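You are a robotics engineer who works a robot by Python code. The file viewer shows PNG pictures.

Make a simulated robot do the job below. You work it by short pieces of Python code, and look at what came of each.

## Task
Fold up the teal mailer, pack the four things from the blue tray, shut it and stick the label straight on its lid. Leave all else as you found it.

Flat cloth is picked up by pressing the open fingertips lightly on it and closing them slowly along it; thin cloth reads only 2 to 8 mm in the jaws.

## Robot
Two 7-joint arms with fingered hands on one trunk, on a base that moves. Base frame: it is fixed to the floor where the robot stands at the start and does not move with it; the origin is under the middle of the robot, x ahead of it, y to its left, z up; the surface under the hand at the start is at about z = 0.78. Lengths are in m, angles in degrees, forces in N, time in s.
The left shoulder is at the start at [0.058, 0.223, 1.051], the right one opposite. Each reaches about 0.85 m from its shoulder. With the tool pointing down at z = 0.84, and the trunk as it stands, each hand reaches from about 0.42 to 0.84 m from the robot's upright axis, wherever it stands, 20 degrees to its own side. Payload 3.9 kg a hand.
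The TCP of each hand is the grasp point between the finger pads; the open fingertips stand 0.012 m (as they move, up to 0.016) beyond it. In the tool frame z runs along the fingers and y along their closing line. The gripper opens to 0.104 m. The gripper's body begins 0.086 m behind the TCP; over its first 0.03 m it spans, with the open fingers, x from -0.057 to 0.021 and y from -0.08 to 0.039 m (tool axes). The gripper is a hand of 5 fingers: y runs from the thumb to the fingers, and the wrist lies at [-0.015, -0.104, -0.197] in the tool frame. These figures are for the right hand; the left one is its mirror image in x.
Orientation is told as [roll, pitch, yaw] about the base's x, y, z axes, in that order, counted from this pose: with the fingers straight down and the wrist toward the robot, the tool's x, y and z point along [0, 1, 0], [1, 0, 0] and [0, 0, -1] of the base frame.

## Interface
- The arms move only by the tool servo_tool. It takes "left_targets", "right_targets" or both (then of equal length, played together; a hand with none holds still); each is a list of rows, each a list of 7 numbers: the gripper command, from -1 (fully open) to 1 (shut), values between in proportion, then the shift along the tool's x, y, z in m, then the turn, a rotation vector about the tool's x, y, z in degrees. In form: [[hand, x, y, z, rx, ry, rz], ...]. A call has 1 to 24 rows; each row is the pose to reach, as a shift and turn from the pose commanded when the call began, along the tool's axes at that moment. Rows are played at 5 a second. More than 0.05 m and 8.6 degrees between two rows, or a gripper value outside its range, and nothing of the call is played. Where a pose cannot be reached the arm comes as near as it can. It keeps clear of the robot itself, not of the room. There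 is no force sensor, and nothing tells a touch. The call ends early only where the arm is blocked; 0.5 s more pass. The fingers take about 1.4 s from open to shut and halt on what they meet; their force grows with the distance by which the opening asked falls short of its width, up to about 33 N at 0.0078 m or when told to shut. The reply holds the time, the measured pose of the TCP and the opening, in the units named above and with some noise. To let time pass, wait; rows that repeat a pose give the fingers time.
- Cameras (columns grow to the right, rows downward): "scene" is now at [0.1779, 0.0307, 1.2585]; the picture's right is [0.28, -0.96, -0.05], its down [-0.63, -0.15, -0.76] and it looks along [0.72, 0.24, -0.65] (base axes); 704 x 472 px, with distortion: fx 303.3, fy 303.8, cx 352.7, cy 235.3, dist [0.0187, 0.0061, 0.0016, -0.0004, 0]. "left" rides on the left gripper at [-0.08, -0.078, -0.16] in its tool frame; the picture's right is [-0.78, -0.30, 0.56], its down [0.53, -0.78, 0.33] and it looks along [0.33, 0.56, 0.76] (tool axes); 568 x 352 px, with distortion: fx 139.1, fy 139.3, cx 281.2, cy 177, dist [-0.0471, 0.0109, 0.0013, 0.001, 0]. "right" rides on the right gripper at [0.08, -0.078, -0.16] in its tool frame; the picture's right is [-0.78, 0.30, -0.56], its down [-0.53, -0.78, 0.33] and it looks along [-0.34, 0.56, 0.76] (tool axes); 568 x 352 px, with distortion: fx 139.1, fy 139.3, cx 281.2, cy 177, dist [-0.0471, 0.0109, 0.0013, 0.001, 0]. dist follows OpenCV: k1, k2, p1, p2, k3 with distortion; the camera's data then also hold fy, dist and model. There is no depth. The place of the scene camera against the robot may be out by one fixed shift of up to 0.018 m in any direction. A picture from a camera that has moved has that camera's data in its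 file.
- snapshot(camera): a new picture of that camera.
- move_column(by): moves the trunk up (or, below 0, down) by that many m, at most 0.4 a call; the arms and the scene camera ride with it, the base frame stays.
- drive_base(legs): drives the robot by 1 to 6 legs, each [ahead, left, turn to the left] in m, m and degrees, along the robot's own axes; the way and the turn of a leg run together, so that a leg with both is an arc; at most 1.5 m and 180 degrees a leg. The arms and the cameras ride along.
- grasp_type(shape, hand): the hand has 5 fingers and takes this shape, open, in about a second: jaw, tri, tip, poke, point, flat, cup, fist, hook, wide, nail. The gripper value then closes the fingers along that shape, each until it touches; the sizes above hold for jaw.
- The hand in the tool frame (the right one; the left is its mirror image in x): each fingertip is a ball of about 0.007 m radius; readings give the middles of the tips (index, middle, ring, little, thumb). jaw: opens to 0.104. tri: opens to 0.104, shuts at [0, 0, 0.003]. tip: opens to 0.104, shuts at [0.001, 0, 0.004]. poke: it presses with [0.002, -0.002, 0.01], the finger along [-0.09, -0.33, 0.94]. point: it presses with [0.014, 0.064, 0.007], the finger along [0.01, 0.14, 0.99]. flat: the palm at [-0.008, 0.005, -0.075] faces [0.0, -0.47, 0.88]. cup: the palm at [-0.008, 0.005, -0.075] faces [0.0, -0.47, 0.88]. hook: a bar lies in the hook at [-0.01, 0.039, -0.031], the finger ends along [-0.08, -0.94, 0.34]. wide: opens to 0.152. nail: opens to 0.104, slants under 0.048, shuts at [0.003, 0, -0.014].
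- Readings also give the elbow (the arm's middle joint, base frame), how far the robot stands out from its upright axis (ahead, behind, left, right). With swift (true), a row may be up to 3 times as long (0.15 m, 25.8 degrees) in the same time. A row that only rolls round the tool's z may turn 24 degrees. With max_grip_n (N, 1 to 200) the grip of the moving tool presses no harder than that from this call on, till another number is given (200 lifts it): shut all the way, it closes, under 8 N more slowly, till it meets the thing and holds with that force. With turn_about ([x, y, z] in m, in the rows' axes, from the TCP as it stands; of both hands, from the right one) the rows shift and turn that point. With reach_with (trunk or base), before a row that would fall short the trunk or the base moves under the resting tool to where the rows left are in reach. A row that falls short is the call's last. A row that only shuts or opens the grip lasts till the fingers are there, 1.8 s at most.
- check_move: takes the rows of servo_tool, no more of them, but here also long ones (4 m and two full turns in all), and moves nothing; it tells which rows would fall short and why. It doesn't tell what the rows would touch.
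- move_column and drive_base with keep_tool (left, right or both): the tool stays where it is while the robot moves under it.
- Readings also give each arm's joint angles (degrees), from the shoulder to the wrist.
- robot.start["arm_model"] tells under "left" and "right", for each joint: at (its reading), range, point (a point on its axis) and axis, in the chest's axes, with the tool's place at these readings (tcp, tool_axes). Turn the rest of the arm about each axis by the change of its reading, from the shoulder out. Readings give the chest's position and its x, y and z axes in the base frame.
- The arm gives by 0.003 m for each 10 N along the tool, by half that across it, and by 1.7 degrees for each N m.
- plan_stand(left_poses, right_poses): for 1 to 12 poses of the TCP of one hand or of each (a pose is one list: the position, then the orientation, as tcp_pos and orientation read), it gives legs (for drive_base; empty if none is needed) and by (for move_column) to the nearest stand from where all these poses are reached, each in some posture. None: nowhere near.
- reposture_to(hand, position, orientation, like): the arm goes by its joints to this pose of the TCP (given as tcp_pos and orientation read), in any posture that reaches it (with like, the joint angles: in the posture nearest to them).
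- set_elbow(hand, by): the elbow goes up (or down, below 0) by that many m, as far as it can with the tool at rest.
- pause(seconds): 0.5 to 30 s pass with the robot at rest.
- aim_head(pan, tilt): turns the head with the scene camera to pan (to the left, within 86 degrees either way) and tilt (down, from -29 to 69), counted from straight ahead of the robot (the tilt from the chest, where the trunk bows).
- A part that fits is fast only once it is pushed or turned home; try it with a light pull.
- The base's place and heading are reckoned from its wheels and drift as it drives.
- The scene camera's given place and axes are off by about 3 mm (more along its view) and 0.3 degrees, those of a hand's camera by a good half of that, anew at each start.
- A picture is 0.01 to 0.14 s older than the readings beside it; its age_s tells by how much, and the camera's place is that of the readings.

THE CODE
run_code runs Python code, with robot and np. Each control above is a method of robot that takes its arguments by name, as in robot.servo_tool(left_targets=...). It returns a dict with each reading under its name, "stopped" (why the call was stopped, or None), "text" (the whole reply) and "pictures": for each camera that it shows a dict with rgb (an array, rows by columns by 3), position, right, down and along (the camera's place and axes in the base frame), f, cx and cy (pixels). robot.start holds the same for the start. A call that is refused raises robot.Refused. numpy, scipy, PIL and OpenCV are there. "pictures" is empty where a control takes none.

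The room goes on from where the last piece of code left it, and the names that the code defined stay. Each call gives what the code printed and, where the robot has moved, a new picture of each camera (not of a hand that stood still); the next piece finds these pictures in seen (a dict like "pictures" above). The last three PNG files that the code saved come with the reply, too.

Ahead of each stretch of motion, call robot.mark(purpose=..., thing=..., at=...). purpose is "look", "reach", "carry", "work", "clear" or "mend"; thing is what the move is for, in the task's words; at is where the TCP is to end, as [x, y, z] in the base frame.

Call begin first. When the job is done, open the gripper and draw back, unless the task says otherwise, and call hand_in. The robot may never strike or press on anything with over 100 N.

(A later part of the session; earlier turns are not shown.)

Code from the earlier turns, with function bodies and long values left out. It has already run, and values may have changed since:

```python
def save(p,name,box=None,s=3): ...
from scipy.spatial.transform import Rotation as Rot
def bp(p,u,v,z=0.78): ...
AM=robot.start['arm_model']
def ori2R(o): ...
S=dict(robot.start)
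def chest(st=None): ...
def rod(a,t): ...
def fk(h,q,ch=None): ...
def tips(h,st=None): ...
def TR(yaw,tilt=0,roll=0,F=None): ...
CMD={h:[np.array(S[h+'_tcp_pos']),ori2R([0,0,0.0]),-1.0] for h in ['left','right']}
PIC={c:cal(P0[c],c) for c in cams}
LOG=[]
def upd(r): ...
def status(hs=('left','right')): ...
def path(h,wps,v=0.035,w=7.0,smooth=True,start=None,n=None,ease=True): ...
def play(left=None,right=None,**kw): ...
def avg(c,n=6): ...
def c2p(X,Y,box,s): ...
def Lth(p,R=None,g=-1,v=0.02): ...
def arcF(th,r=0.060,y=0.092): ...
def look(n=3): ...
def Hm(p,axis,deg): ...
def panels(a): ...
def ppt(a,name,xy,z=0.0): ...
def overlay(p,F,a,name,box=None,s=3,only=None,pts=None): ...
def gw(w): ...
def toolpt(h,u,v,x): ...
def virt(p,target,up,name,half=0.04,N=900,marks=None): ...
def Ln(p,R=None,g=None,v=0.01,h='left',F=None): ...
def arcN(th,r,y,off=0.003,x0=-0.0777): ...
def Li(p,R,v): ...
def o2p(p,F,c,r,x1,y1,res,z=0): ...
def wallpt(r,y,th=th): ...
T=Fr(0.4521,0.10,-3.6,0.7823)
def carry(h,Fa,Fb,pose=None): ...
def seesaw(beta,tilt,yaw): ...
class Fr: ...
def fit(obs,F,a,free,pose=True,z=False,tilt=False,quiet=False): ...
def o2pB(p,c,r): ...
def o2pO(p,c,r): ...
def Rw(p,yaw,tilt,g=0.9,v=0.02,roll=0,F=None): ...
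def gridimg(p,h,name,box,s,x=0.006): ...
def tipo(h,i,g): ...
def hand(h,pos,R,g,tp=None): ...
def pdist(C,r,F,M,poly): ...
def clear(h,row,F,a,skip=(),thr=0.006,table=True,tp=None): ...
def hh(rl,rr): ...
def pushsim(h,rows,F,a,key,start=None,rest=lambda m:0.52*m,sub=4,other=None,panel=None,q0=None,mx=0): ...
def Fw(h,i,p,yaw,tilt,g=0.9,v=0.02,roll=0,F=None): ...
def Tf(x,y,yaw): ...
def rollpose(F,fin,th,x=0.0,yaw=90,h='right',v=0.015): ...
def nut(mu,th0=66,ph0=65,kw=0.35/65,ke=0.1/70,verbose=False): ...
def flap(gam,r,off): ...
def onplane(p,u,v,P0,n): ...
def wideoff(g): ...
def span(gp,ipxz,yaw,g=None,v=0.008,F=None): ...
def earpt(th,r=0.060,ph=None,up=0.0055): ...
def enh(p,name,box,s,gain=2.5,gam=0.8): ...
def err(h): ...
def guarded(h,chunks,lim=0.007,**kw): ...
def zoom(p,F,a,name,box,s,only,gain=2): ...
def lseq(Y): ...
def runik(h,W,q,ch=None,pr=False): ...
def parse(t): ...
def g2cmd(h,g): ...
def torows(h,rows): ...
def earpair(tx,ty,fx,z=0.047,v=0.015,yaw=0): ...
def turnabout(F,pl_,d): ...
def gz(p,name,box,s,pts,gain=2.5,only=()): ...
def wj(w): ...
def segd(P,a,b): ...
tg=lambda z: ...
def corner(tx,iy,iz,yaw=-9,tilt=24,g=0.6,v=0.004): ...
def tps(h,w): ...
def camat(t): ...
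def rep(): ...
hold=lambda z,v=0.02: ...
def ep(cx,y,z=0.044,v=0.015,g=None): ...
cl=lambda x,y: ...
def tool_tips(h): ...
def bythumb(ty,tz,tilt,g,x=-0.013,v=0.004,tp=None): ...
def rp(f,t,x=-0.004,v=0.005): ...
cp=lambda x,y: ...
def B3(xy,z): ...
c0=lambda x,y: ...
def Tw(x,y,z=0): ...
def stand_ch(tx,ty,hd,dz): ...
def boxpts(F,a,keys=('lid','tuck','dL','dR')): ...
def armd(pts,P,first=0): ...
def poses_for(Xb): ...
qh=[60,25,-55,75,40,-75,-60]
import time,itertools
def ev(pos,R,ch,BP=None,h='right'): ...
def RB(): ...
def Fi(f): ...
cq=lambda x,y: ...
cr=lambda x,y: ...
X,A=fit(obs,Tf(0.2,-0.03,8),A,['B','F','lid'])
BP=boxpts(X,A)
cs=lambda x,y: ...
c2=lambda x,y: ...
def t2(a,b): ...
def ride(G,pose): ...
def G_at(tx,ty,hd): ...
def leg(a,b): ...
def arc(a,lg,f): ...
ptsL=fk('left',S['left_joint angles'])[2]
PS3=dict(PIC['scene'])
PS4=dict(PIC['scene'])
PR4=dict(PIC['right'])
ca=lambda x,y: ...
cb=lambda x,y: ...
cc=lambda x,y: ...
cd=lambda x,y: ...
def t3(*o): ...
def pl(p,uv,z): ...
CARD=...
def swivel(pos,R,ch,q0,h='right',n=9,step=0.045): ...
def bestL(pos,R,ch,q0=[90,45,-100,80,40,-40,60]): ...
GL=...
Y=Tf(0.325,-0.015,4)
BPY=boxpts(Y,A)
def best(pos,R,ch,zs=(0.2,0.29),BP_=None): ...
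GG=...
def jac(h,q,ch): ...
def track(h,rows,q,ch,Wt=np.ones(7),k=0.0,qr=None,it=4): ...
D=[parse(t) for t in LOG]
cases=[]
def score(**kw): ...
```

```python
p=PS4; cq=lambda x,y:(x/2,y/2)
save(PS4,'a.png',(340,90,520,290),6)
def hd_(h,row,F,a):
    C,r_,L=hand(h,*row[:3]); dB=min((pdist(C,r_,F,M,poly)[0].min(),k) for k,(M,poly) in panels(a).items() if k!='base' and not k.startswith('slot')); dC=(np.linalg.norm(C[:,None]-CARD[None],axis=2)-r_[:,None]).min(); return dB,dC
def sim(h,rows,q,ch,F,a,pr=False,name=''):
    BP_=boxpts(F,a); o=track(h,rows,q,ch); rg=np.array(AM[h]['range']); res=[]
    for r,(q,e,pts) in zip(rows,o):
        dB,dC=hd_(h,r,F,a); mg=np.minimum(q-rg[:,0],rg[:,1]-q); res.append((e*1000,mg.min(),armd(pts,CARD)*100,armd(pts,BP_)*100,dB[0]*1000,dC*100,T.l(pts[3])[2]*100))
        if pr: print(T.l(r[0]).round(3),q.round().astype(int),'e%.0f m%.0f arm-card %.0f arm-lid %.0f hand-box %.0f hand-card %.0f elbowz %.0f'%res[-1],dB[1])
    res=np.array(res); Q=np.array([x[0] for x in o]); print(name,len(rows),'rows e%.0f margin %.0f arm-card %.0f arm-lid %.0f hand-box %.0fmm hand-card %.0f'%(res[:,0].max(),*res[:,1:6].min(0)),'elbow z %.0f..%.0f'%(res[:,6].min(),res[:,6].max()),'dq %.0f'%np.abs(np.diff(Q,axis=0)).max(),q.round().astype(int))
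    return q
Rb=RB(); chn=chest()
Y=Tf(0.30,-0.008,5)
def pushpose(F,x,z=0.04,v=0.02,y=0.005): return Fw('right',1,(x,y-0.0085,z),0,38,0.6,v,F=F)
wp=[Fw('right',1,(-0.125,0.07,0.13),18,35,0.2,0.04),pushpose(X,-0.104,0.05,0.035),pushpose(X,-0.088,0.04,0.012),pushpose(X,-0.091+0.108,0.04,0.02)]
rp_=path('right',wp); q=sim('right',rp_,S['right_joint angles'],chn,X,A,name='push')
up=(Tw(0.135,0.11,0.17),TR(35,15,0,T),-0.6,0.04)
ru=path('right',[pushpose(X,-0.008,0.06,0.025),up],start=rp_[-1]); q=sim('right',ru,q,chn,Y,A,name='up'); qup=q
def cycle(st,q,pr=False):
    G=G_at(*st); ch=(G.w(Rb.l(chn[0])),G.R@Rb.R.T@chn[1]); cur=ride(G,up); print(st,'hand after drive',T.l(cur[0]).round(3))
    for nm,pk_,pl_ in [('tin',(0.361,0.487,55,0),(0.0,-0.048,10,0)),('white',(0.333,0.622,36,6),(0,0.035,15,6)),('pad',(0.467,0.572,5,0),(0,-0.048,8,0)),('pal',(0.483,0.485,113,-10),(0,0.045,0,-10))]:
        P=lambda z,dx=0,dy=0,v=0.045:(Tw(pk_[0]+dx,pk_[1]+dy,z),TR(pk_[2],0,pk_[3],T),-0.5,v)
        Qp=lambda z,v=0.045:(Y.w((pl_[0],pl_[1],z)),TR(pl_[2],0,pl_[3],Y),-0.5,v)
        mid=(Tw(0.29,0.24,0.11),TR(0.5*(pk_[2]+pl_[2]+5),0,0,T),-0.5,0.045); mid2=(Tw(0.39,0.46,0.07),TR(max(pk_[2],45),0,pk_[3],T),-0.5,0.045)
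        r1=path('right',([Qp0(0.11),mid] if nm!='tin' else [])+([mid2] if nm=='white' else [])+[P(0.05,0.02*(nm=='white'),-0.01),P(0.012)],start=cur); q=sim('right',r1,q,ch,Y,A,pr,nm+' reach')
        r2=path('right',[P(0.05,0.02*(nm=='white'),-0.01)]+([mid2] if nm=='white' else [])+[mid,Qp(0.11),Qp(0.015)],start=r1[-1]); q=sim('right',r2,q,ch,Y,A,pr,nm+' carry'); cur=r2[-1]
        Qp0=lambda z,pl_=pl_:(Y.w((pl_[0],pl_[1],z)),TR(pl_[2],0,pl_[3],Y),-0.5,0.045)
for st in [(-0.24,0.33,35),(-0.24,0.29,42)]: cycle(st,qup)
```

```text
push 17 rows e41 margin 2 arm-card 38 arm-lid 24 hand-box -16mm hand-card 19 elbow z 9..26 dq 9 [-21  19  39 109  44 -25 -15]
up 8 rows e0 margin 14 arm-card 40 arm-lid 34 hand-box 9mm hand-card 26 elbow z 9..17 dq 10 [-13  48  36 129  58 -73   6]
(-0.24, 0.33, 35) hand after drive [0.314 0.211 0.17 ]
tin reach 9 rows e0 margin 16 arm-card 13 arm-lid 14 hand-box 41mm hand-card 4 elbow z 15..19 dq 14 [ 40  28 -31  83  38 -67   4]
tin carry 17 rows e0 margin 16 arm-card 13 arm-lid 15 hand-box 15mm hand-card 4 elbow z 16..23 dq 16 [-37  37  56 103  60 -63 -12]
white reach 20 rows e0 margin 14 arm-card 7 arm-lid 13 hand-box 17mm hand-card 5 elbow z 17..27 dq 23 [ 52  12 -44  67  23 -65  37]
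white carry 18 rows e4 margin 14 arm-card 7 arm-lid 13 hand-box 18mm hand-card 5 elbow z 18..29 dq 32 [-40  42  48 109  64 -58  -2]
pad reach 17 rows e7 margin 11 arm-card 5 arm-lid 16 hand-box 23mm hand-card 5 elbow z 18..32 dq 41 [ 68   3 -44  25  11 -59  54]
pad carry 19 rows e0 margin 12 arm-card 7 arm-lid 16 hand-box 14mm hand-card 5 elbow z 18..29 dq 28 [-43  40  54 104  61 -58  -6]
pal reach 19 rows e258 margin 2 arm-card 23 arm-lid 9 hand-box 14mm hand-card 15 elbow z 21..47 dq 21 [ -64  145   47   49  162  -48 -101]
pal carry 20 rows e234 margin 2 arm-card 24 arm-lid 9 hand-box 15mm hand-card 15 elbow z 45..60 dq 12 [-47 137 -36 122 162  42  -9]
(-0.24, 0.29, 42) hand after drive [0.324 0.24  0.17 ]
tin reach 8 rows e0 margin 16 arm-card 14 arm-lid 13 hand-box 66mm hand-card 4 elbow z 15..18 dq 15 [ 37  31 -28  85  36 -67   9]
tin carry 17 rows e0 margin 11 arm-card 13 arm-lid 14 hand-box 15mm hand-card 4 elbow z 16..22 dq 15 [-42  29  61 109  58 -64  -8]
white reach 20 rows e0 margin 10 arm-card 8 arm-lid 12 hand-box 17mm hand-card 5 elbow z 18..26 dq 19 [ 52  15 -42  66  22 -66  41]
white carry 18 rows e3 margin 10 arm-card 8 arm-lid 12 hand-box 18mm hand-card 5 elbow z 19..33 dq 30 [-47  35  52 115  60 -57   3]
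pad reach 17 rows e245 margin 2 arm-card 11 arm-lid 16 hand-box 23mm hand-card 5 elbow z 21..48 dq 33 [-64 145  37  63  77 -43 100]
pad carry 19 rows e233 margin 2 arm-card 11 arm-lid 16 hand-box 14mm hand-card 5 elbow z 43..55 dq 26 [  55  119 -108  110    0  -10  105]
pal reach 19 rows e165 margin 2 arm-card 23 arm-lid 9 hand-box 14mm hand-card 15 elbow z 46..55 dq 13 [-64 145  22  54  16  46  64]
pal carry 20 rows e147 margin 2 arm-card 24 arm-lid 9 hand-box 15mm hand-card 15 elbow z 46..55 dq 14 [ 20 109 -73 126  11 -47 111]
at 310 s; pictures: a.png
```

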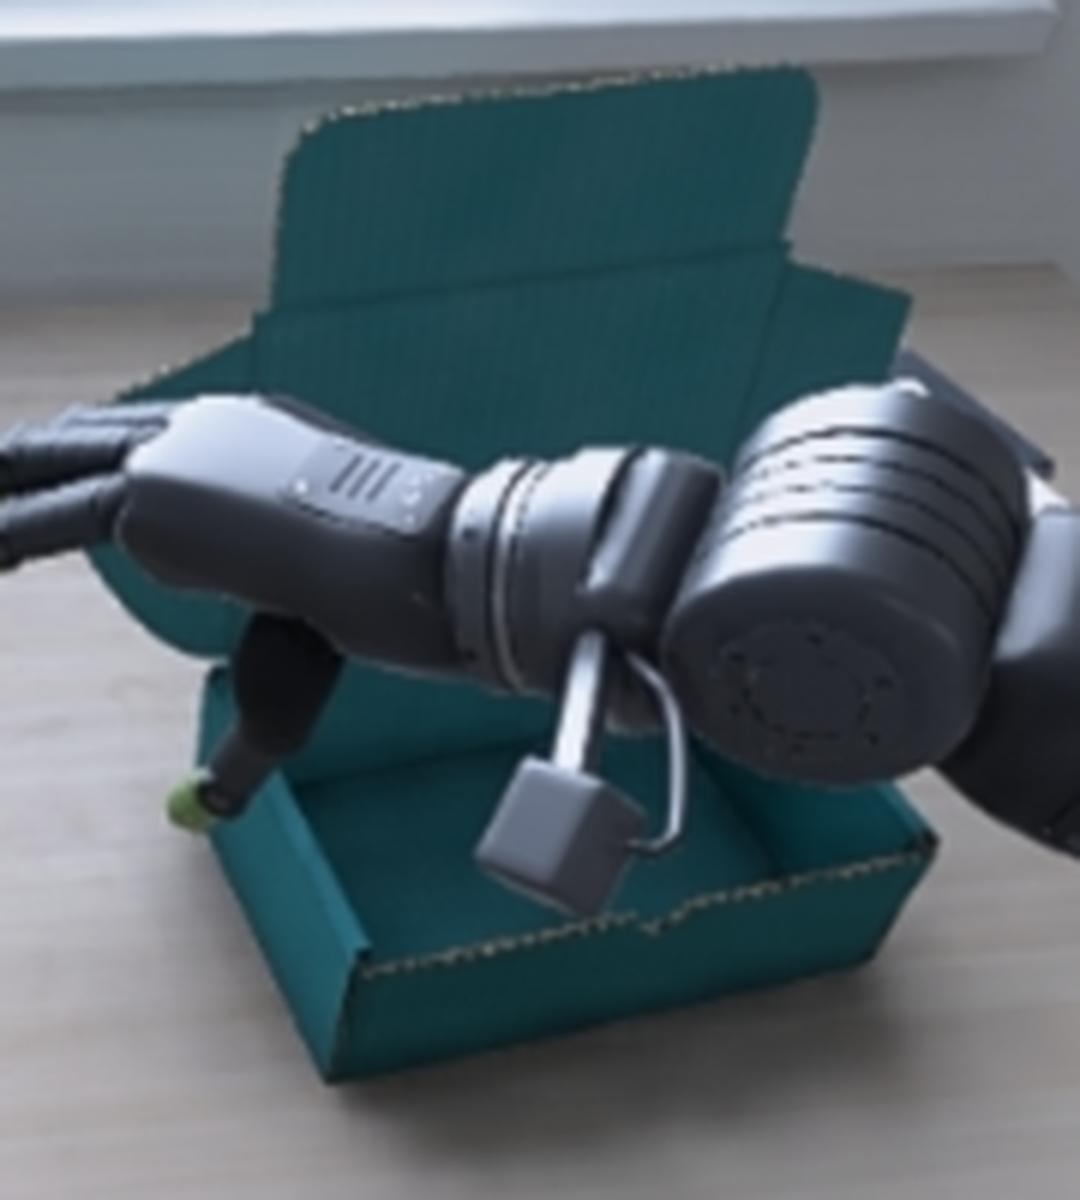

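```python
def simq(h,rows,q,ch,BP_):
    o=track(h,rows,q,ch,it=3); rg=np.array(AM[h]['range']); Q=np.array([x[0] for x in o])
    return Q[-1],(max(x[1] for x in o)*1000,np.minimum(Q-rg[:,0],rg[:,1]-Q).min(),min(armd(x[2],CARD[::2],2) for x in o)*100,min(armd(x[2],BP_[::2],2) for x in o)*100,np.abs(np.diff(Q,axis=0)).max(),Q[:,1].max())
PK=dict(tin=(0.361,0.487,80,0),white=(0.333,0.622,38,5),pad=(0.467,0.572,87,-6),pal=(0.483,0.485,110,-8))
PLc=dict(tin=(-0.005,0.033,85,0),white=(-0.012,-0.058,107,5),pad=(-0.005,0.033,87,-6),pal=(-0.005,-0.058,87,-8))
def routes(nm,Y):
    pk_,pl_=PK[nm],PLc[nm]; yx=T.l(Y.o)[0]
    P=lambda z,dx=0,dy=0:(Tw(pk_[0]+dx,pk_[1]+dy,z),TR(pk_[2],0,pk_[3],T),-0.5,0.045)
    Qp=lambda z:(Y.w((pl_[0],pl_[1],z)),TR(pl_[2],0,pl_[3],Y),-0.5,0.045)
    mid=(Tw(yx-0.03,0.27,0.11),TR(85,0,0,T),-0.5,0.045); mid2=(Tw(0.39,0.50,0.06),TR(70,0,pk_[3],T),-0.5,0.045)
    return [P(0.012),P(0.045,0.02*(nm=='white'),-0.01)]+([mid2] if nm=='white' else [])+[mid,Qp(0.11),Qp(0.015)]
def cyc(st,Y,ez):
    ch=stand_ch(*st); BP_=boxpts(Y,A); w=routes('tin',Y)
    o=swivel(w[0][0],w[0][1],ch,[50,35,-40,80,45,-55,0],n=4); E=np.array([T.l(x[2][3])[2] for x in o]); q=o[int(np.abs(E-ez).argmin())][0]; res=[]; cur=w[0]
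    for i,nm in enumerate(['tin','white','pad','pal']):
        w=routes(nm,Y)
        if i: r=path('right',[up_]+w[-3::-1],start=cur); q,m=simq('right',r,q,ch,BP_); res.append(m); cur=r[-1]
        r=path('right',w[1:],start=cur); q,m=simq('right',r,q,ch,BP_); res.append(m); cur=r[-1]; up_=w[-2]
    res=np.array(res); print(st,T.l(Y.o)[:2].round(2),ez,'e%.0f margin %.0f card %s lid %.0f dq %.0f j2max %.0f'%(res[:,0].max(),res[:,1].min(),res[[0,1,3,5],2].round(),res[:,3].min(),res[:,4].max(),res[:,5].max()))
t0=time.time()
for bx in [(0.30,0.0,5),(0.38,0.01,3)]:
    for st in [(-0.22,0.31,30,0.1),(-0.22,0.29,40,0.1),(-0.21,0.33,30,0.19),(-0.21,0.30,40,0.19)]:
        for ez in ((0.17,0.23) if st[3]<0.15 else (0.24,0.31)): cyc(st,Tf(*bx),ez)
print(time.time()-t0)
```

```text
(-0.22, 0.31, 30, 0.1) [ 0.3 -0. ] 0.17 e289 margin 2 card [18. 19. 20. 23.] lid 4 dq 28 j2max 145
(-0.22, 0.31, 30, 0.1) [ 0.3 -0. ] 0.23 e4 margin 9 card [18.  9. 13. 17.] lid 5 dq 27 j2max 114
(-0.22, 0.29, 40, 0.1) [ 0.3 -0. ] 0.17 e246 margin 2 card [18. 19. 20. 23.] lid 5 dq 34 j2max 145
(-0.22, 0.29, 40, 0.1) [ 0.3 -0. ] 0.23 e29 margin 10 card [18. 10. 17. 21.] lid 4 dq 34 j2max 124
(-0.21, 0.33, 30, 0.19) [ 0.3 -0. ] 0.24 e1144 margin 2 card [17.  6. 20. 16.] lid 5 dq 40 j2max 145
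(-0.21, 0.33, 30, 0.19) [ 0.3 -0. ] 0.31 e1207 margin 2 card [18.  8. 12. 16.] lid 5 dq 37 j2max 105
(-0.21, 0.3, 40, 0.19) [ 0.3 -0. ] 0.24 e18 margin 2 card [18.  8. 15. 20.] lid 5 dq 34 j2max 118
(-0.21, 0.3, 40, 0.19) [ 0.3 -0. ] 0.31 e16 margin 2 card [18.  9. 16. 20.] lid 5 dq 31 j2max 118
(-0.22, 0.31, 30, 0.1) [0.38 0.01] 0.17 e290 margin 2 card [18. 22. 24. 17.] lid 4 dq 38 j2max 145
(-0.22, 0.31, 30, 0.1) [0.38 0.01] 0.23 e4 margin 12 card [18.  9. 13. 17.] lid 5 dq 25 j2max 101
(-0.22, 0.29, 40, 0.1) [0.38 0.01] 0.17 e246 margin 2 card [18. 20. 24. 27.] lid 5 dq 38 j2max 145
(-0.22, 0.29, 40, 0.1) [0.38 0.01] 0.23 e18 margin 2 card [18. 10. 17. 22.] lid 5 dq 30 j2max 115
(-0.21, 0.33, 30, 0.19) [0.38 0.01] 0.24 e296 margin 2 card [17.  7. 11. 27.] lid 5 dq 25 j2max 145
(-0.21, 0.33, 30, 0.19) [0.38 0.01] 0.31 e963 margin 2 card [18.  8. 12. 15.] lid 5 dq 35 j2max 94
(-0.21, 0.3, 40, 0.19) [0.38 0.01] 0.24 e67 margin 2 card [18.  9. 15. 20.] lid 5 dq 24 j2max 107
(-0.21, 0.3, 40, 0.19) [0.38 0.01] 0.31 e57 margin 2 card [18.  9. 16. 21.] lid 5 dq 19 j2max 107
16.029517650604248
at 310 s; pictures: none, as the robot has not moved
```

```python
p=PS4; pr=PR4; cq=lambda x,y:c2p(x,y,(340,90),6)
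obs=[(p,cq(912,297),'dR',(0.279,-0.175)),(p,cq(792,240),'lid',(0.3085,-0.109)),(p,cq(253,314),'lid',(0.3085,0.109)),(p,cq(871,960),'base',(-0.079,-0.121,-0.003)),(p,cq(652,932),'F',(-0.1435,0.0,-0.0015)),(p,cq(331,1083),'base',(-0.079,0.121,-0.003)),(p,cq(930,850),'F',(-0.1545,-0.117,-0.0015)),(p,cq(365,974),'F',(-0.1545,0.117,-0.0015))]
X,A=fit(obs,X,dict(A,B=84,lid=1.5),['F'])
Y=Tf(0.34,-0.015,5)
gp=lambda z,g,v=0.03,F=None:((F or X).w((-0.022,0.1165,z)),TR(90,0,0,F or X),g,v)
w1=[(X.w((-0.035,0.135,0.125)),TR(76,9,0,X),0.1,0.04),gp(0.095,0.25),gp(0.052,0.3,0.02)]
r1=path('right',w1); q=sim('right',r1,S['right_joint angles'],chn,X,A,True,'to wall')
def Fi(f): a_=T.l(X.o); b_=T.l(Y.o); return Tf(*(a_[:2]*(1-f)+b_[:2]*f),(X.yaw*(1-f)+Y.yaw*f)-T.yaw)
r2=path('right',[gp(0.053,1.0,0.025,Y)],start=r1[-1][:2]+(1.0,)); q=sim('right',r2,q,chn,Y,A,False,'slide')
PICK=(-0.22,0.275,48); PLACE=(-0.32,0.12,24)
Gp,Gq=G_at(*PICK),G_at(*PLACE)
def chG(G): return (G.w(Rb.l(chn[0])),G.R@Rb.R.T@chn[1])
def move(Ga,Gb,pose): return (Gb.w(Ga.l(pose[0])),Gb.R@Ga.R.T@pose[1])+tuple(pose[2:])
CARRY=(Tw(0.345,0.375,0.115),TR(84,0,0,T),-0.5,0.045)
print('carry pose now',T.l(move(Gp,Rb,CARRY)[0]).round(3),'at place',T.l(move(Gp,Gq,CARRY)[0]).round(3))
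r3=path('right',[gp(0.10,0.3,0.03,Y),move(Gp,Rb,CARRY)],start=r2[-1]); q=sim('right',r3,q,chn,Y,A,False,'up'); qc=q
def simdrive(a_,b_,pose,q,F,n=9):
    Ga=G_at(*a_); lg=leg(a_,b_); pts=jac('right',q,chG(Ga))[2]; out=[]; BP_=boxpts(F,A)
    for f in np.linspace(0,1,n):
        G=G_at(*arc(a_,lg,f)); dB,dC=hd_('right',move(Ga,G,pose),F,A); ap=G.w(Ga.l(pts)); CL,rL,_=hand('left',*move(Rb,G,CMD['left']))
        out.append((dB[0]*100,dC*100,armd(ap,BP_)*100,armd(ap,CARD)*100,(np.linalg.norm(CL[:,None]-CARD[None],axis=2)-rL[:,None]).min()*100,T.l(G.w(Rb.l(ptsL)))[:,1].max()*100))
    out=np.array(out); print('drive',lg,'hand-box %.0f hand-card %.0f arm-lid %.0f arm-card %.0f left-card %.0f'%tuple(out[:,:5].min(0)),'left ymax %.0f'%out[:,5].max())
s1=np.r_[T.l(Rb.o)[:2],Rb.yaw-T.yaw]; ptsL=fk('left',S['left_joint angles'])[2]
simdrive(s1,PICK,move(Gp,Rb,CARRY),qc,Y); simdrive(PICK,PLACE,CARRY,qc,Y)
PK=dict(tin=(0.361,0.487,80,0),white=(0.333,0.622,38,5),pad=(0.467,0.572,87,0),pal=(0.483,0.485,108,0))
for nm in PK:
    pk_,pl_=PK[nm],PLc[nm]
    P=lambda z,dx=0,dy=0:(Tw(pk_[0]+dx,pk_[1]+dy,z),TR(pk_[2],0,pk_[3],T),-0.5,0.045)
    Qp=lambda z:(Y.w((pl_[0],pl_[1],z)),TR(pl_[2],0,pk_[3],Y),-0.5,0.045)
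    mid2=(Tw(0.39,0.51,0.07),TR(68,0,pk_[3],T),-0.5,0.045)
    w=([mid2] if nm=='white' else [])+[P(0.045,0.02*(nm=='white'),-0.01),P(0.012)]
    sim('right',path('right',w,start=CARRY),qc,chG(Gp),Y,A,False,nm+' pick')
    sim('right',path('right',[Qp(0.11),Qp(0.015)],start=move(Gp,Gq,CARRY)),qc,chG(Gq),Y,A,False,nm+' place')
```

```text
pose [0.6475 0.0747 0.7823] T [ 0.1966 -0.013   0.    ] yaw 5.23 pitch 0.0 roll 0.0 {'F': 85.4} res [0.1, -0.5, -0.5, 0.4, 0.5, -0.1, -1.0, 0.7, 0.2, -0.9, -1.2, 0.8, 1.0, 0.0, 0.7, -0.3]
[0.117 0.19  0.192] [-43  70  41 129  74 -27   1] e0 m15 arm-card 37 arm-lid 24 hand-box 95 hand-card 18 elbowz 30 dL
[0.121 0.177 0.18 ] [-48  73  45 124  92 -28 -18] e0 m18 arm-card 37 arm-lid 22 hand-box 86 hand-card 19 elbowz 31 dL
[0.126 0.163 0.168] [-48  75  45 119 105 -34 -33] e0 m18 arm-card 38 arm-lid 20 hand-box 74 hand-card 20 elbowz 32 sL
[0.13  0.15  0.156] [-46  77  43 114 113 -40 -44] e0 m20 arm-card 38 arm-lid 19 hand-box 61 hand-card 22 elbowz 33 sL
[0.134 0.136 0.144] [-45  81  41 108 119 -45 -52] e0 m21 arm-card 39 arm-lid 17 hand-box 49 hand-card 23 elbowz 34 sL
[0.139 0.123 0.132] [-44  85  38 103 125 -49 -60] e0 m22 arm-card 39 arm-lid 15 hand-box 40 hand-card 25 elbowz 35 sL
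[0.144 0.112 0.12 ] [-45  90  34  98 130 -52 -68] e0 m21 arm-card 39 arm-lid 14 hand-box 31 hand-card 26 elbowz 37 sL
[0.15  0.106 0.108] [-47  96  32  94 135 -54 -76] e0 m19 arm-card 39 arm-lid 12 hand-box 25 hand-card 26 elbowz 39 sL
[0.156 0.1   0.097] [-51 101  31  90 138 -56 -82] e0 m15 arm-card 38 arm-lid 11 hand-box 21 hand-card 27 elbowz 41 iL
[0.157 0.099 0.079] [-54 103  31  88 140 -54 -86] e0 m12 arm-card 38 arm-lid 11 hand-box 14 hand-card 27 elbowz 41 oL
[0.157 0.099 0.06 ] [-59 104  32  87 143 -51 -89] e0 m7 arm-card 38 arm-lid 11 hand-box 13 hand-card 27 elbowz 40 oL
[0.157 0.099 0.052] [-61 105  32  86 145 -50 -91] e0 m5 arm-card 38 arm-lid 10 hand-box 13 hand-card 28 elbowz 40 oL
to wall 12 rows e0 margin 5 arm-card 37 arm-lid 10 hand-box 13mm hand-card 18 elbow z 30..41 dq 19 [-61 105  32  86 145 -50 -91]
slide 8 rows e162 margin 2 arm-card 38 arm-lid 13 hand-box -8mm hand-card 28 elbow z 40..44 dq 7 [ -64  125   41   43  162  -68 -103]
carry pose now [0.162 0.197 0.115] at place [ 0.237 -0.018  0.115]
up 8 rows e157 margin 2 arm-card 29 arm-lid 13 hand-box -1mm hand-card 17 elbow z 43..51 dq 17 [-36 125   5 106 147 -14 -46]
drive [0.143, -0.1197, 18.2] hand-box 11 hand-card 11 arm-lid 16 arm-card 20 left-card 21 left ymax 74
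drive [-0.1733, -0.0671, -24.0] hand-box 3 hand-card 11 arm-lid 12 arm-card 20 left-card 13 left ymax 67
tin pick 5 rows e67 margin 2 arm-card 18 arm-lid 17 hand-box 117mm hand-card 8 elbow z 46..50 dq 9 [-64 140  26  86 154  -5 -43]
tin place 8 rows e161 margin 2 arm-card 49 arm-lid 9 hand-box 21mm hand-card 38 elbow z 44..50 dq 11 [-64 133  39  63 162 -45 -93]
white pick 10 rows e250 margin 2 arm-card 19 arm-lid 13 hand-box 120mm hand-card 5 elbow z 46..51 dq 13 [-64 145   0  94 162  24  11]
white place 11 rows e209 margin 2 arm-card 51 arm-lid 10 hand-box -8mm hand-card 40 elbow z 43..49 dq 10 [ -64  134   38   41  162  -77 -116]
pad pick 7 rows e214 margin 2 arm-card 21 arm-lid 17 hand-box 117mm hand-card 10 elbow z 45..50 dq 11 [-64 144  39  56 162 -29 -61]
pad place 8 rows e164 margin 2 arm-card 49 arm-lid 9 hand-box 21mm hand-card 38 elbow z 44..50 dq 11 [-64 133  39  62 162 -47 -95]
pal pick 6 rows e219 margin 2 arm-card 22 arm-lid 15 hand-box 108mm hand-card 12 elbow z 45..49 dq 16 [-64 136  43  51 162 -49 -88]
pal place 8 rows e163 margin 2 arm-card 51 arm-lid 9 hand-box -3mm hand-card 40 elbow z 43..49 dq 12 [ -64  126   38   56  162  -56 -103]
at 310 s; pictures: none, as the robot has not moved
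```

```python
o=swivel(CMD['right'][0],CMD['right'][1],chn,S['right_joint angles'],n=5)
for q,e,pts in o: print(q.round().astype(int),T.l(pts[3]).round(2))
def full(q0,pr=False):
    q=sim('right',r1,q0,chn,X,A,pr,'to wall'); q=sim('right',r2,q,chn,Y,A,False,'slide'); qc=sim('right',r3,q,chn,Y,A,False,'up')
    simdrive(s1,PICK,move(Gp,Rb,CARRY),qc,Y); simdrive(PICK,PLACE,CARRY,qc,Y)
    for nm in PK:
        pk_,pl_=PK[nm],PLc[nm]
        P=lambda z,dx=0,dy=0:(Tw(pk_[0]+dx,pk_[1]+dy,z),TR(pk_[2],0,pk_[3],T),-0.5,0.045)
        Qp=lambda z:(Y.w((pl_[0],pl_[1],z)),TR(pl_[2],0,pk_[3],Y),-0.5,0.045)
        mid2=(Tw(0.39,0.51,0.07),TR(68,0,pk_[3],T),-0.5,0.045)
        w=([mid2] if nm=='white' else [])+[P(0.045,0.02*(nm=='white'),-0.01),P(0.012)]
        sim('right',path('right',w,start=CARRY),qc,chG(Gp),Y,A,False,nm+' pick')
        sim('right',path('right',[Qp(0.11),Qp(0.015)],start=move(Gp,Gq,CARRY)),qc,chG(Gq),Y,A,False,nm+' place')
E=np.array([T.l(x[2][3])[2] for x in o])
for ez in (0.12,0.19): print('== elbow',E[int(np.abs(E-ez).argmin())]); full(o[int(np.abs(E-ez).argmin())][0])
```

```text
[ 13  13  39 132  58 -92 -26] [-0.17  0.05  0.07]
[  4  24  34 132  62 -79 -19] [-0.18 -0.02  0.08]
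[ -5  36  30 132  65 -65 -12] [-0.19 -0.09  0.12]
[-14  48  29 132  67 -51  -5] [-0.19 -0.15  0.17]
[-25  59  31 132  66 -39   3] [-0.18 -0.19  0.23]
[-38  68  37 132  63 -29  11] [-0.17 -0.21  0.28]
[-52  73  46 132  58 -22  20] [-0.16 -0.21  0.32]
== elbow 0.11715627847813448
to wall 12 rows e0 margin 15 arm-card 37 arm-lid 10 hand-box 13mm hand-card 18 elbow z 13..22 dq 7 [ 14  57   1  86  92 -88 -70]
slide 8 rows e0 margin 21 arm-card 38 arm-lid 10 hand-box -8mm hand-card 28 elbow z 21..28 dq 13 [ 65  43 -21  23  75 -92 -96]
up 8 rows e0 margin 19 arm-card 29 arm-lid 11 hand-box -1mm hand-card 17 elbow z 20..28 dq 22 [ 21  55  -5 106  72 -78 -17]
drive [0.143, -0.1197, 18.2] hand-box 11 hand-card 11 arm-lid 13 arm-card 20 left-card 21 left ymax 74
drive [-0.1733, -0.0671, -24.0] hand-box 3 hand-card 11 arm-lid 12 arm-card 20 left-card 13 left ymax 67
tin pick 5 rows e0 margin 38 arm-card 18 arm-lid 13 hand-box 117mm hand-card 8 elbow z 16..19 dq 6 [ 33  37 -21  85  54 -68 -19]
tin place 8 rows e0 margin 24 arm-card 49 arm-lid 9 hand-box 21mm hand-card 38 elbow z 20..23 dq 11 [ 48  37 -23  55  77 -82 -72]
white pick 10 rows e0 margin 37 arm-card 9 arm-lid 13 hand-box 120mm hand-card 5 elbow z 15..20 dq 10 [ 44  16 -31  74  14 -71  37]
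white place 11 rows e391 margin 2 arm-card 43 arm-lid 5 hand-box -8mm hand-card 40 elbow z 20..45 dq 35 [ 103   11  -41    4   66  -87 -150]
pad pick 7 rows e0 margin 10 arm-card 12 arm-lid 12 hand-box 117mm hand-card 10 elbow z 19..28 dq 23 [ 72  17 -25  12  63 -59 -63]
pad place 8 rows e0 margin 24 arm-card 50 arm-lid 9 hand-box 21mm hand-card 38 elbow z 20..23 dq 11 [ 49  37 -24  53  78 -84 -74]
pal pick 6 rows e126 margin 2 arm-card 15 arm-lid 9 hand-box 108mm hand-card 12 elbow z 20..34 dq 26 [  84   19  -27    4   71  -72 -103]
pal place 8 rows e0 margin 20 arm-card 51 arm-lid 9 hand-box -3mm hand-card 40 elbow z 21..24 dq 13 [ 49  43 -21  45  81 -88 -85]
== elbow 0.16889215889182063
to wall 12 rows e0 margin 15 arm-card 37 arm-lid 10 hand-box 13mm hand-card 18 elbow z 18..27 dq 10 [ 16  67 -11  86 102 -78 -71]
slide 8 rows e0 margin 21 arm-card 38 arm-lid 10 hand-box -8mm hand-card 28 elbow z 24..28 dq 13 [ 66  44 -29  23  82 -91 -96]
up 8 rows e0 margin 22 arm-card 29 arm-lid 11 hand-box -1mm hand-card 17 elbow z 24..29 dq 22 [ 25  65 -17 106  78 -67 -14]
drive [0.143, -0.1197, 18.2] hand-box 11 hand-card 11 arm-lid 14 arm-card 20 left-card 21 left ymax 74
drive [-0.1733, -0.0671, -24.0] hand-box 3 hand-card 11 arm-lid 12 arm-card 20 left-card 13 left ymax 67
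tin pick 5 rows e0 margin 40 arm-card 18 arm-lid 12 hand-box 117mm hand-card 8 elbow z 18..23 dq 6 [ 37  42 -31  85  59 -62 -15]
tin place 8 rows e0 margin 28 arm-card 49 arm-lid 9 hand-box 21mm hand-card 38 elbow z 21..24 dq 11 [ 50  40 -31  55  83 -79 -72]
white pick 10 rows e0 margin 41 arm-card 9 arm-lid 12 hand-box 120mm hand-card 5 elbow z 16..23 dq 10 [ 47  20 -39  74  19 -70  43]
white place 11 rows e363 margin 2 arm-card 39 arm-lid 5 hand-box -8mm hand-card 40 elbow z 24..43 dq 35 [  99    9  -46    4   73  -90 -150]
pad pick 7 rows e0 margin 10 arm-card 12 arm-lid 11 hand-box 117mm hand-card 10 elbow z 21..28 dq 23 [ 72  18 -32  12  70 -59 -63]
pad place 8 rows e0 margin 28 arm-card 50 arm-lid 9 hand-box 21mm hand-card 38 elbow z 22..24 dq 11 [ 51  40 -31  53  84 -80 -74]
pal pick 6 rows e124 margin 2 arm-card 14 arm-lid 9 hand-box 108mm hand-card 12 elbow z 22..34 dq 26 [  83   19  -34    4   78  -73 -103]
pal place 8 rows e0 margin 24 arm-card 51 arm-lid 9 hand-box -3mm hand-card 40 elbow z 23..26 dq 13 [ 51  45 -28  45  87 -85 -85]
at 310 s; pictures: none, as the robot has not moved
```

```python
robot.mark(purpose='reach',thing='teal mailer: left wall',at=r1[-1][0].tolist())
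r=upd(robot.set_elbow(hand='right',by=-0.125)); LOG.append(r['text']); print(S['right_joint angles'],T.l(S['right_elbow']).round(2),r['stopped'])
r1=path('right',w1); q=sim('right',r1,S['right_joint angles'],chest(),X,A,False,'to wall')
if q[0]>-10:
    play(right=r1); status(['right']); look(3); print(X.l(tips('right')).round(3),T.l(S['right_elbow']).round(2))
    zoom(PIC['right'],X,A,'c.png',(180,60,420,300),4,['F','iL','oL','B'],2)
```

```text
[-13.3, 45.8, 30.1, 132.3, 67.8, -53.3, -7.1] [-0.19 -0.14  0.16] None
to wall 12 rows e0 margin 15 arm-card 37 arm-lid 10 hand-box 13mm hand-card 18 elbow z 17..26 dq 9 [ 15  65  -9  86 100 -80 -71]
right B [0.0407 0.0976 0.0548] ori [0.2, -0.2, 95.2] err [ 0.3 -0.5  0.5] 0.3 deg w 0.0376 jaw q [14.2, 63.6, -6.0, 86.2, 98.6, -81.5, -70.8]
t 315.1 stopped None chest [0.0529, 0.3905, 1.16]
[[-0.028  0.141  0.048]
 [-0.011  0.141  0.05 ]
 [ 0.006  0.142  0.053]
 [ 0.021  0.144  0.064]
 [-0.021  0.09   0.049]] [-0.08 -0.13  0.23]
at 315 s; pictures: scene, right, c.png
```

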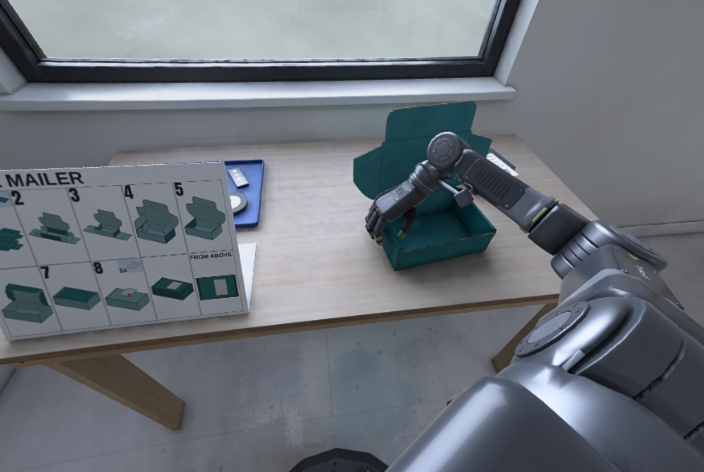

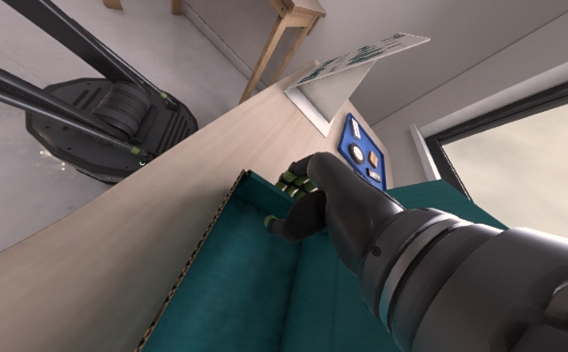

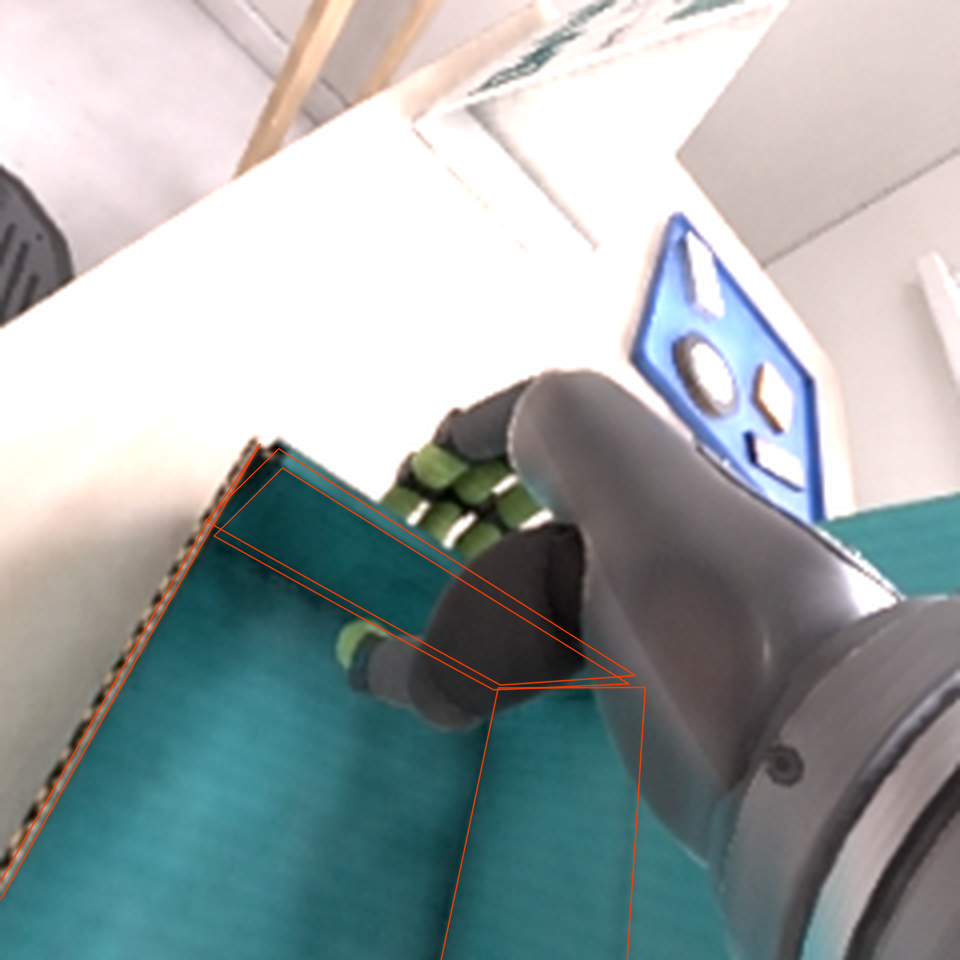

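```python
Y=Tf(0.335,-0.012,6)
r0=CMD['right']
robot.mark(purpose='carry',thing='teal mailer: out of the way to the tray',at=gp(0.052,1,F=Y)[0].tolist())
play(right=[(r0[0],r0[1],1.0)],max_grip_n=20); print(S['right_width'])
r2=path('right',[gp(0.0525,1.0,0.022,Y)])
play(right=r2); status(['right']); look(3)
overlay(PIC['scene'],Y,A,'a.png',(320,60,520,270),5,only=['F','B','lid','dL','dR','tuck'])
zoom(PIC['right'],Y,A,'c.png',(180,60,420,300),4,['F','iL','oL','B'],2)
```

```text
0.0079
right B [0.1777 0.0517 0.0553] ori [0.2, -0.1, 92.6] err [ 0.8 -1.2  0.5] 0.3 deg w 0.006 jaw q [61.7, 45.1, -24.4, 29.1, 80.3, -92.4, -94.1]
t 319.3 stopped None chest [0.0538, 0.3922, 1.1604]
at 319 s; pictures: scene, right, a.png, c.png
```

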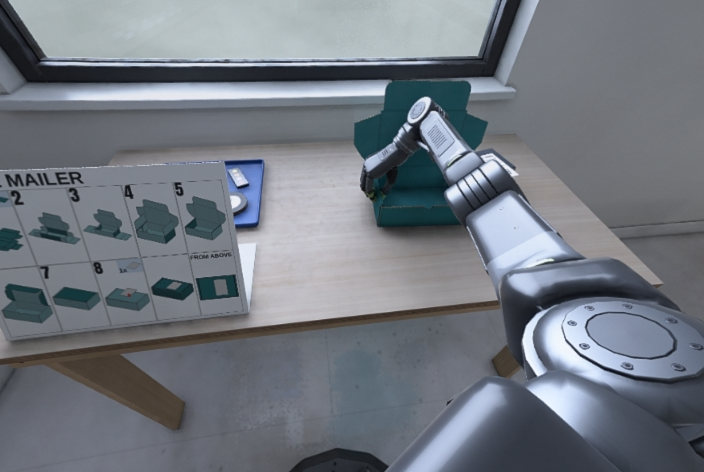

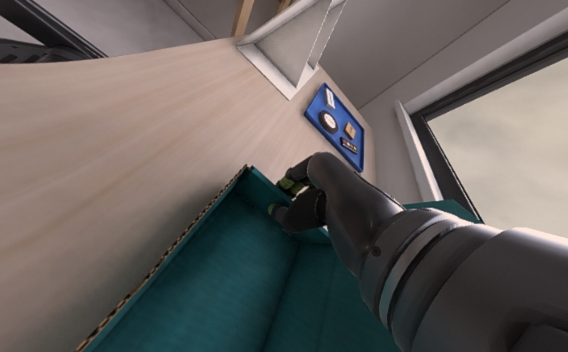

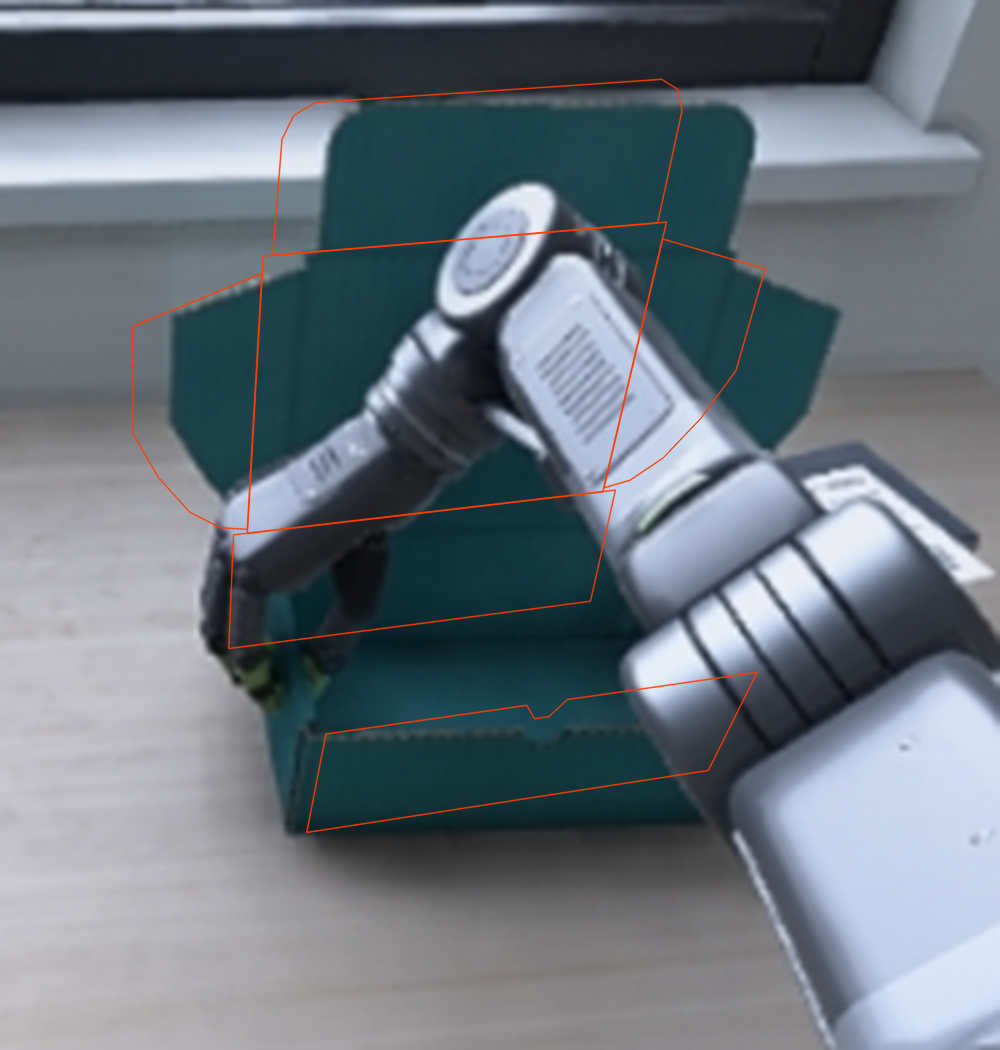

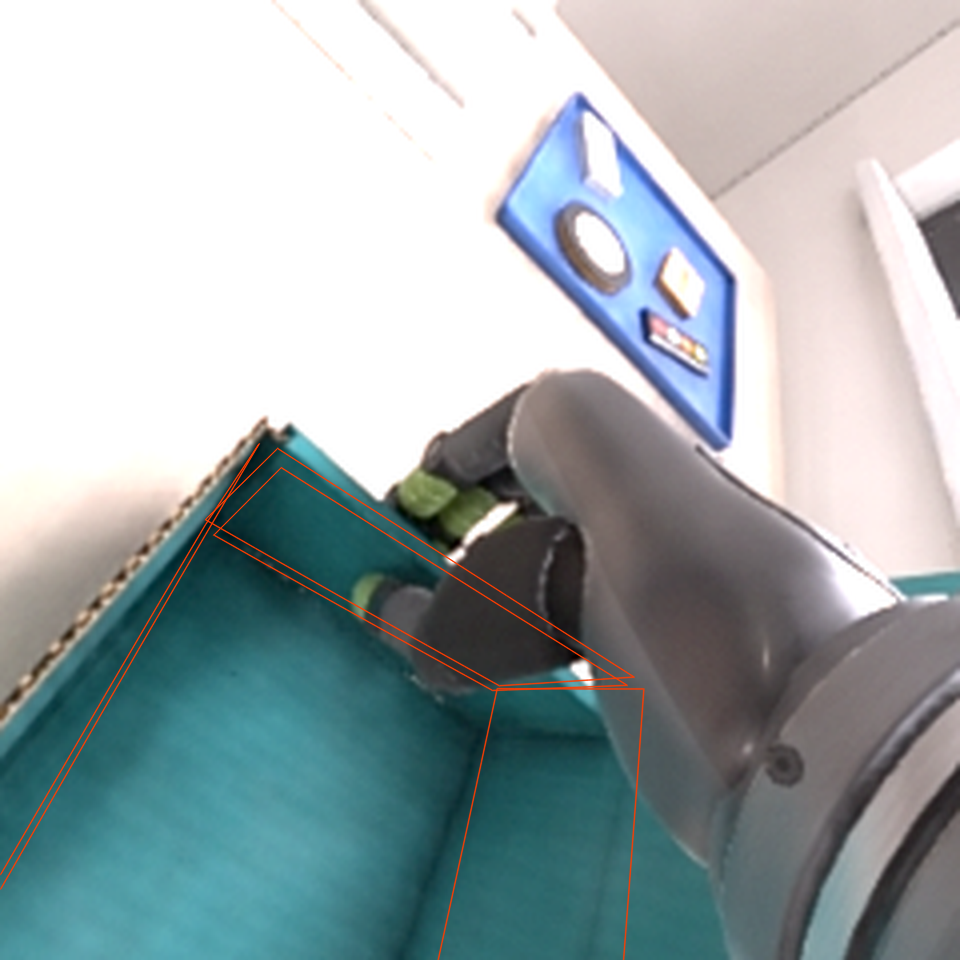

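```python
p=PIC['scene']; pr=PIC['right']; cq=lambda x,y:c2p(x,y,(320,60),5); cr=lambda x,y:c2p(x,y,(180,60),4)
obs=[(p,cq(840,308),'dR',(0.279,-0.175)),(p,cq(171,315),'dL',(0.279,0.175)),(p,cq(305,250),'lid',(0.3085,0.109)),(p,cq(546,744),'F',(-0.1435,0.0,-0.0015)),(p,cq(285,832),'base',(-0.079,0.121,-0.003)),(p,cq(306,734),'F',(-0.1545,0.117,-0.0015)),(pr,cr(266,419),'F',(-0.1545,0.117,-0.0015))]
X,A=fit(obs,Y,A,['B','F'])
overlay(PIC['scene'],X,A,'a.png',(320,60,520,270),5,only=['F','B','lid','dL','dR','tuck'])
print(X.l(tips('right')).round(3),clear('right',CMD['right'],X,A,thr=0.04))
_=avg('right',20); PR5=dict(PIC['right']); save(PR5,'c.png',(295,75,375,180),10)
```

```text
pose [0.7697 0.0617 0.7823] T [ 0.3194 -0.0183  0.    ] yaw -6.89 pitch 0.0 roll 0.0 {'B': 84.2, 'F': 82.6} res [-0.1, -0.2, 0.0, -0.4, 0.1, 0.6, -1.3, 0.5, 0.1, 0.3, 0.9, 1.0, 0.3, 0.4]
[[-0.033  0.126  0.05 ]
 [-0.016  0.127  0.049]
 [ 0.001  0.127  0.054]
 [ 0.016  0.13   0.067]
 [-0.025  0.107  0.052]] ['lid:wrist 39', 'tuck:wrist 37', 'eFL:th1.00 -2', 'eBL:ring1.00 8', 'oL:idx1.00 -4', 'sL:th0.78 1', 'iL:th1.00 -7']
at 319 s; pictures: a.png, c.png
```

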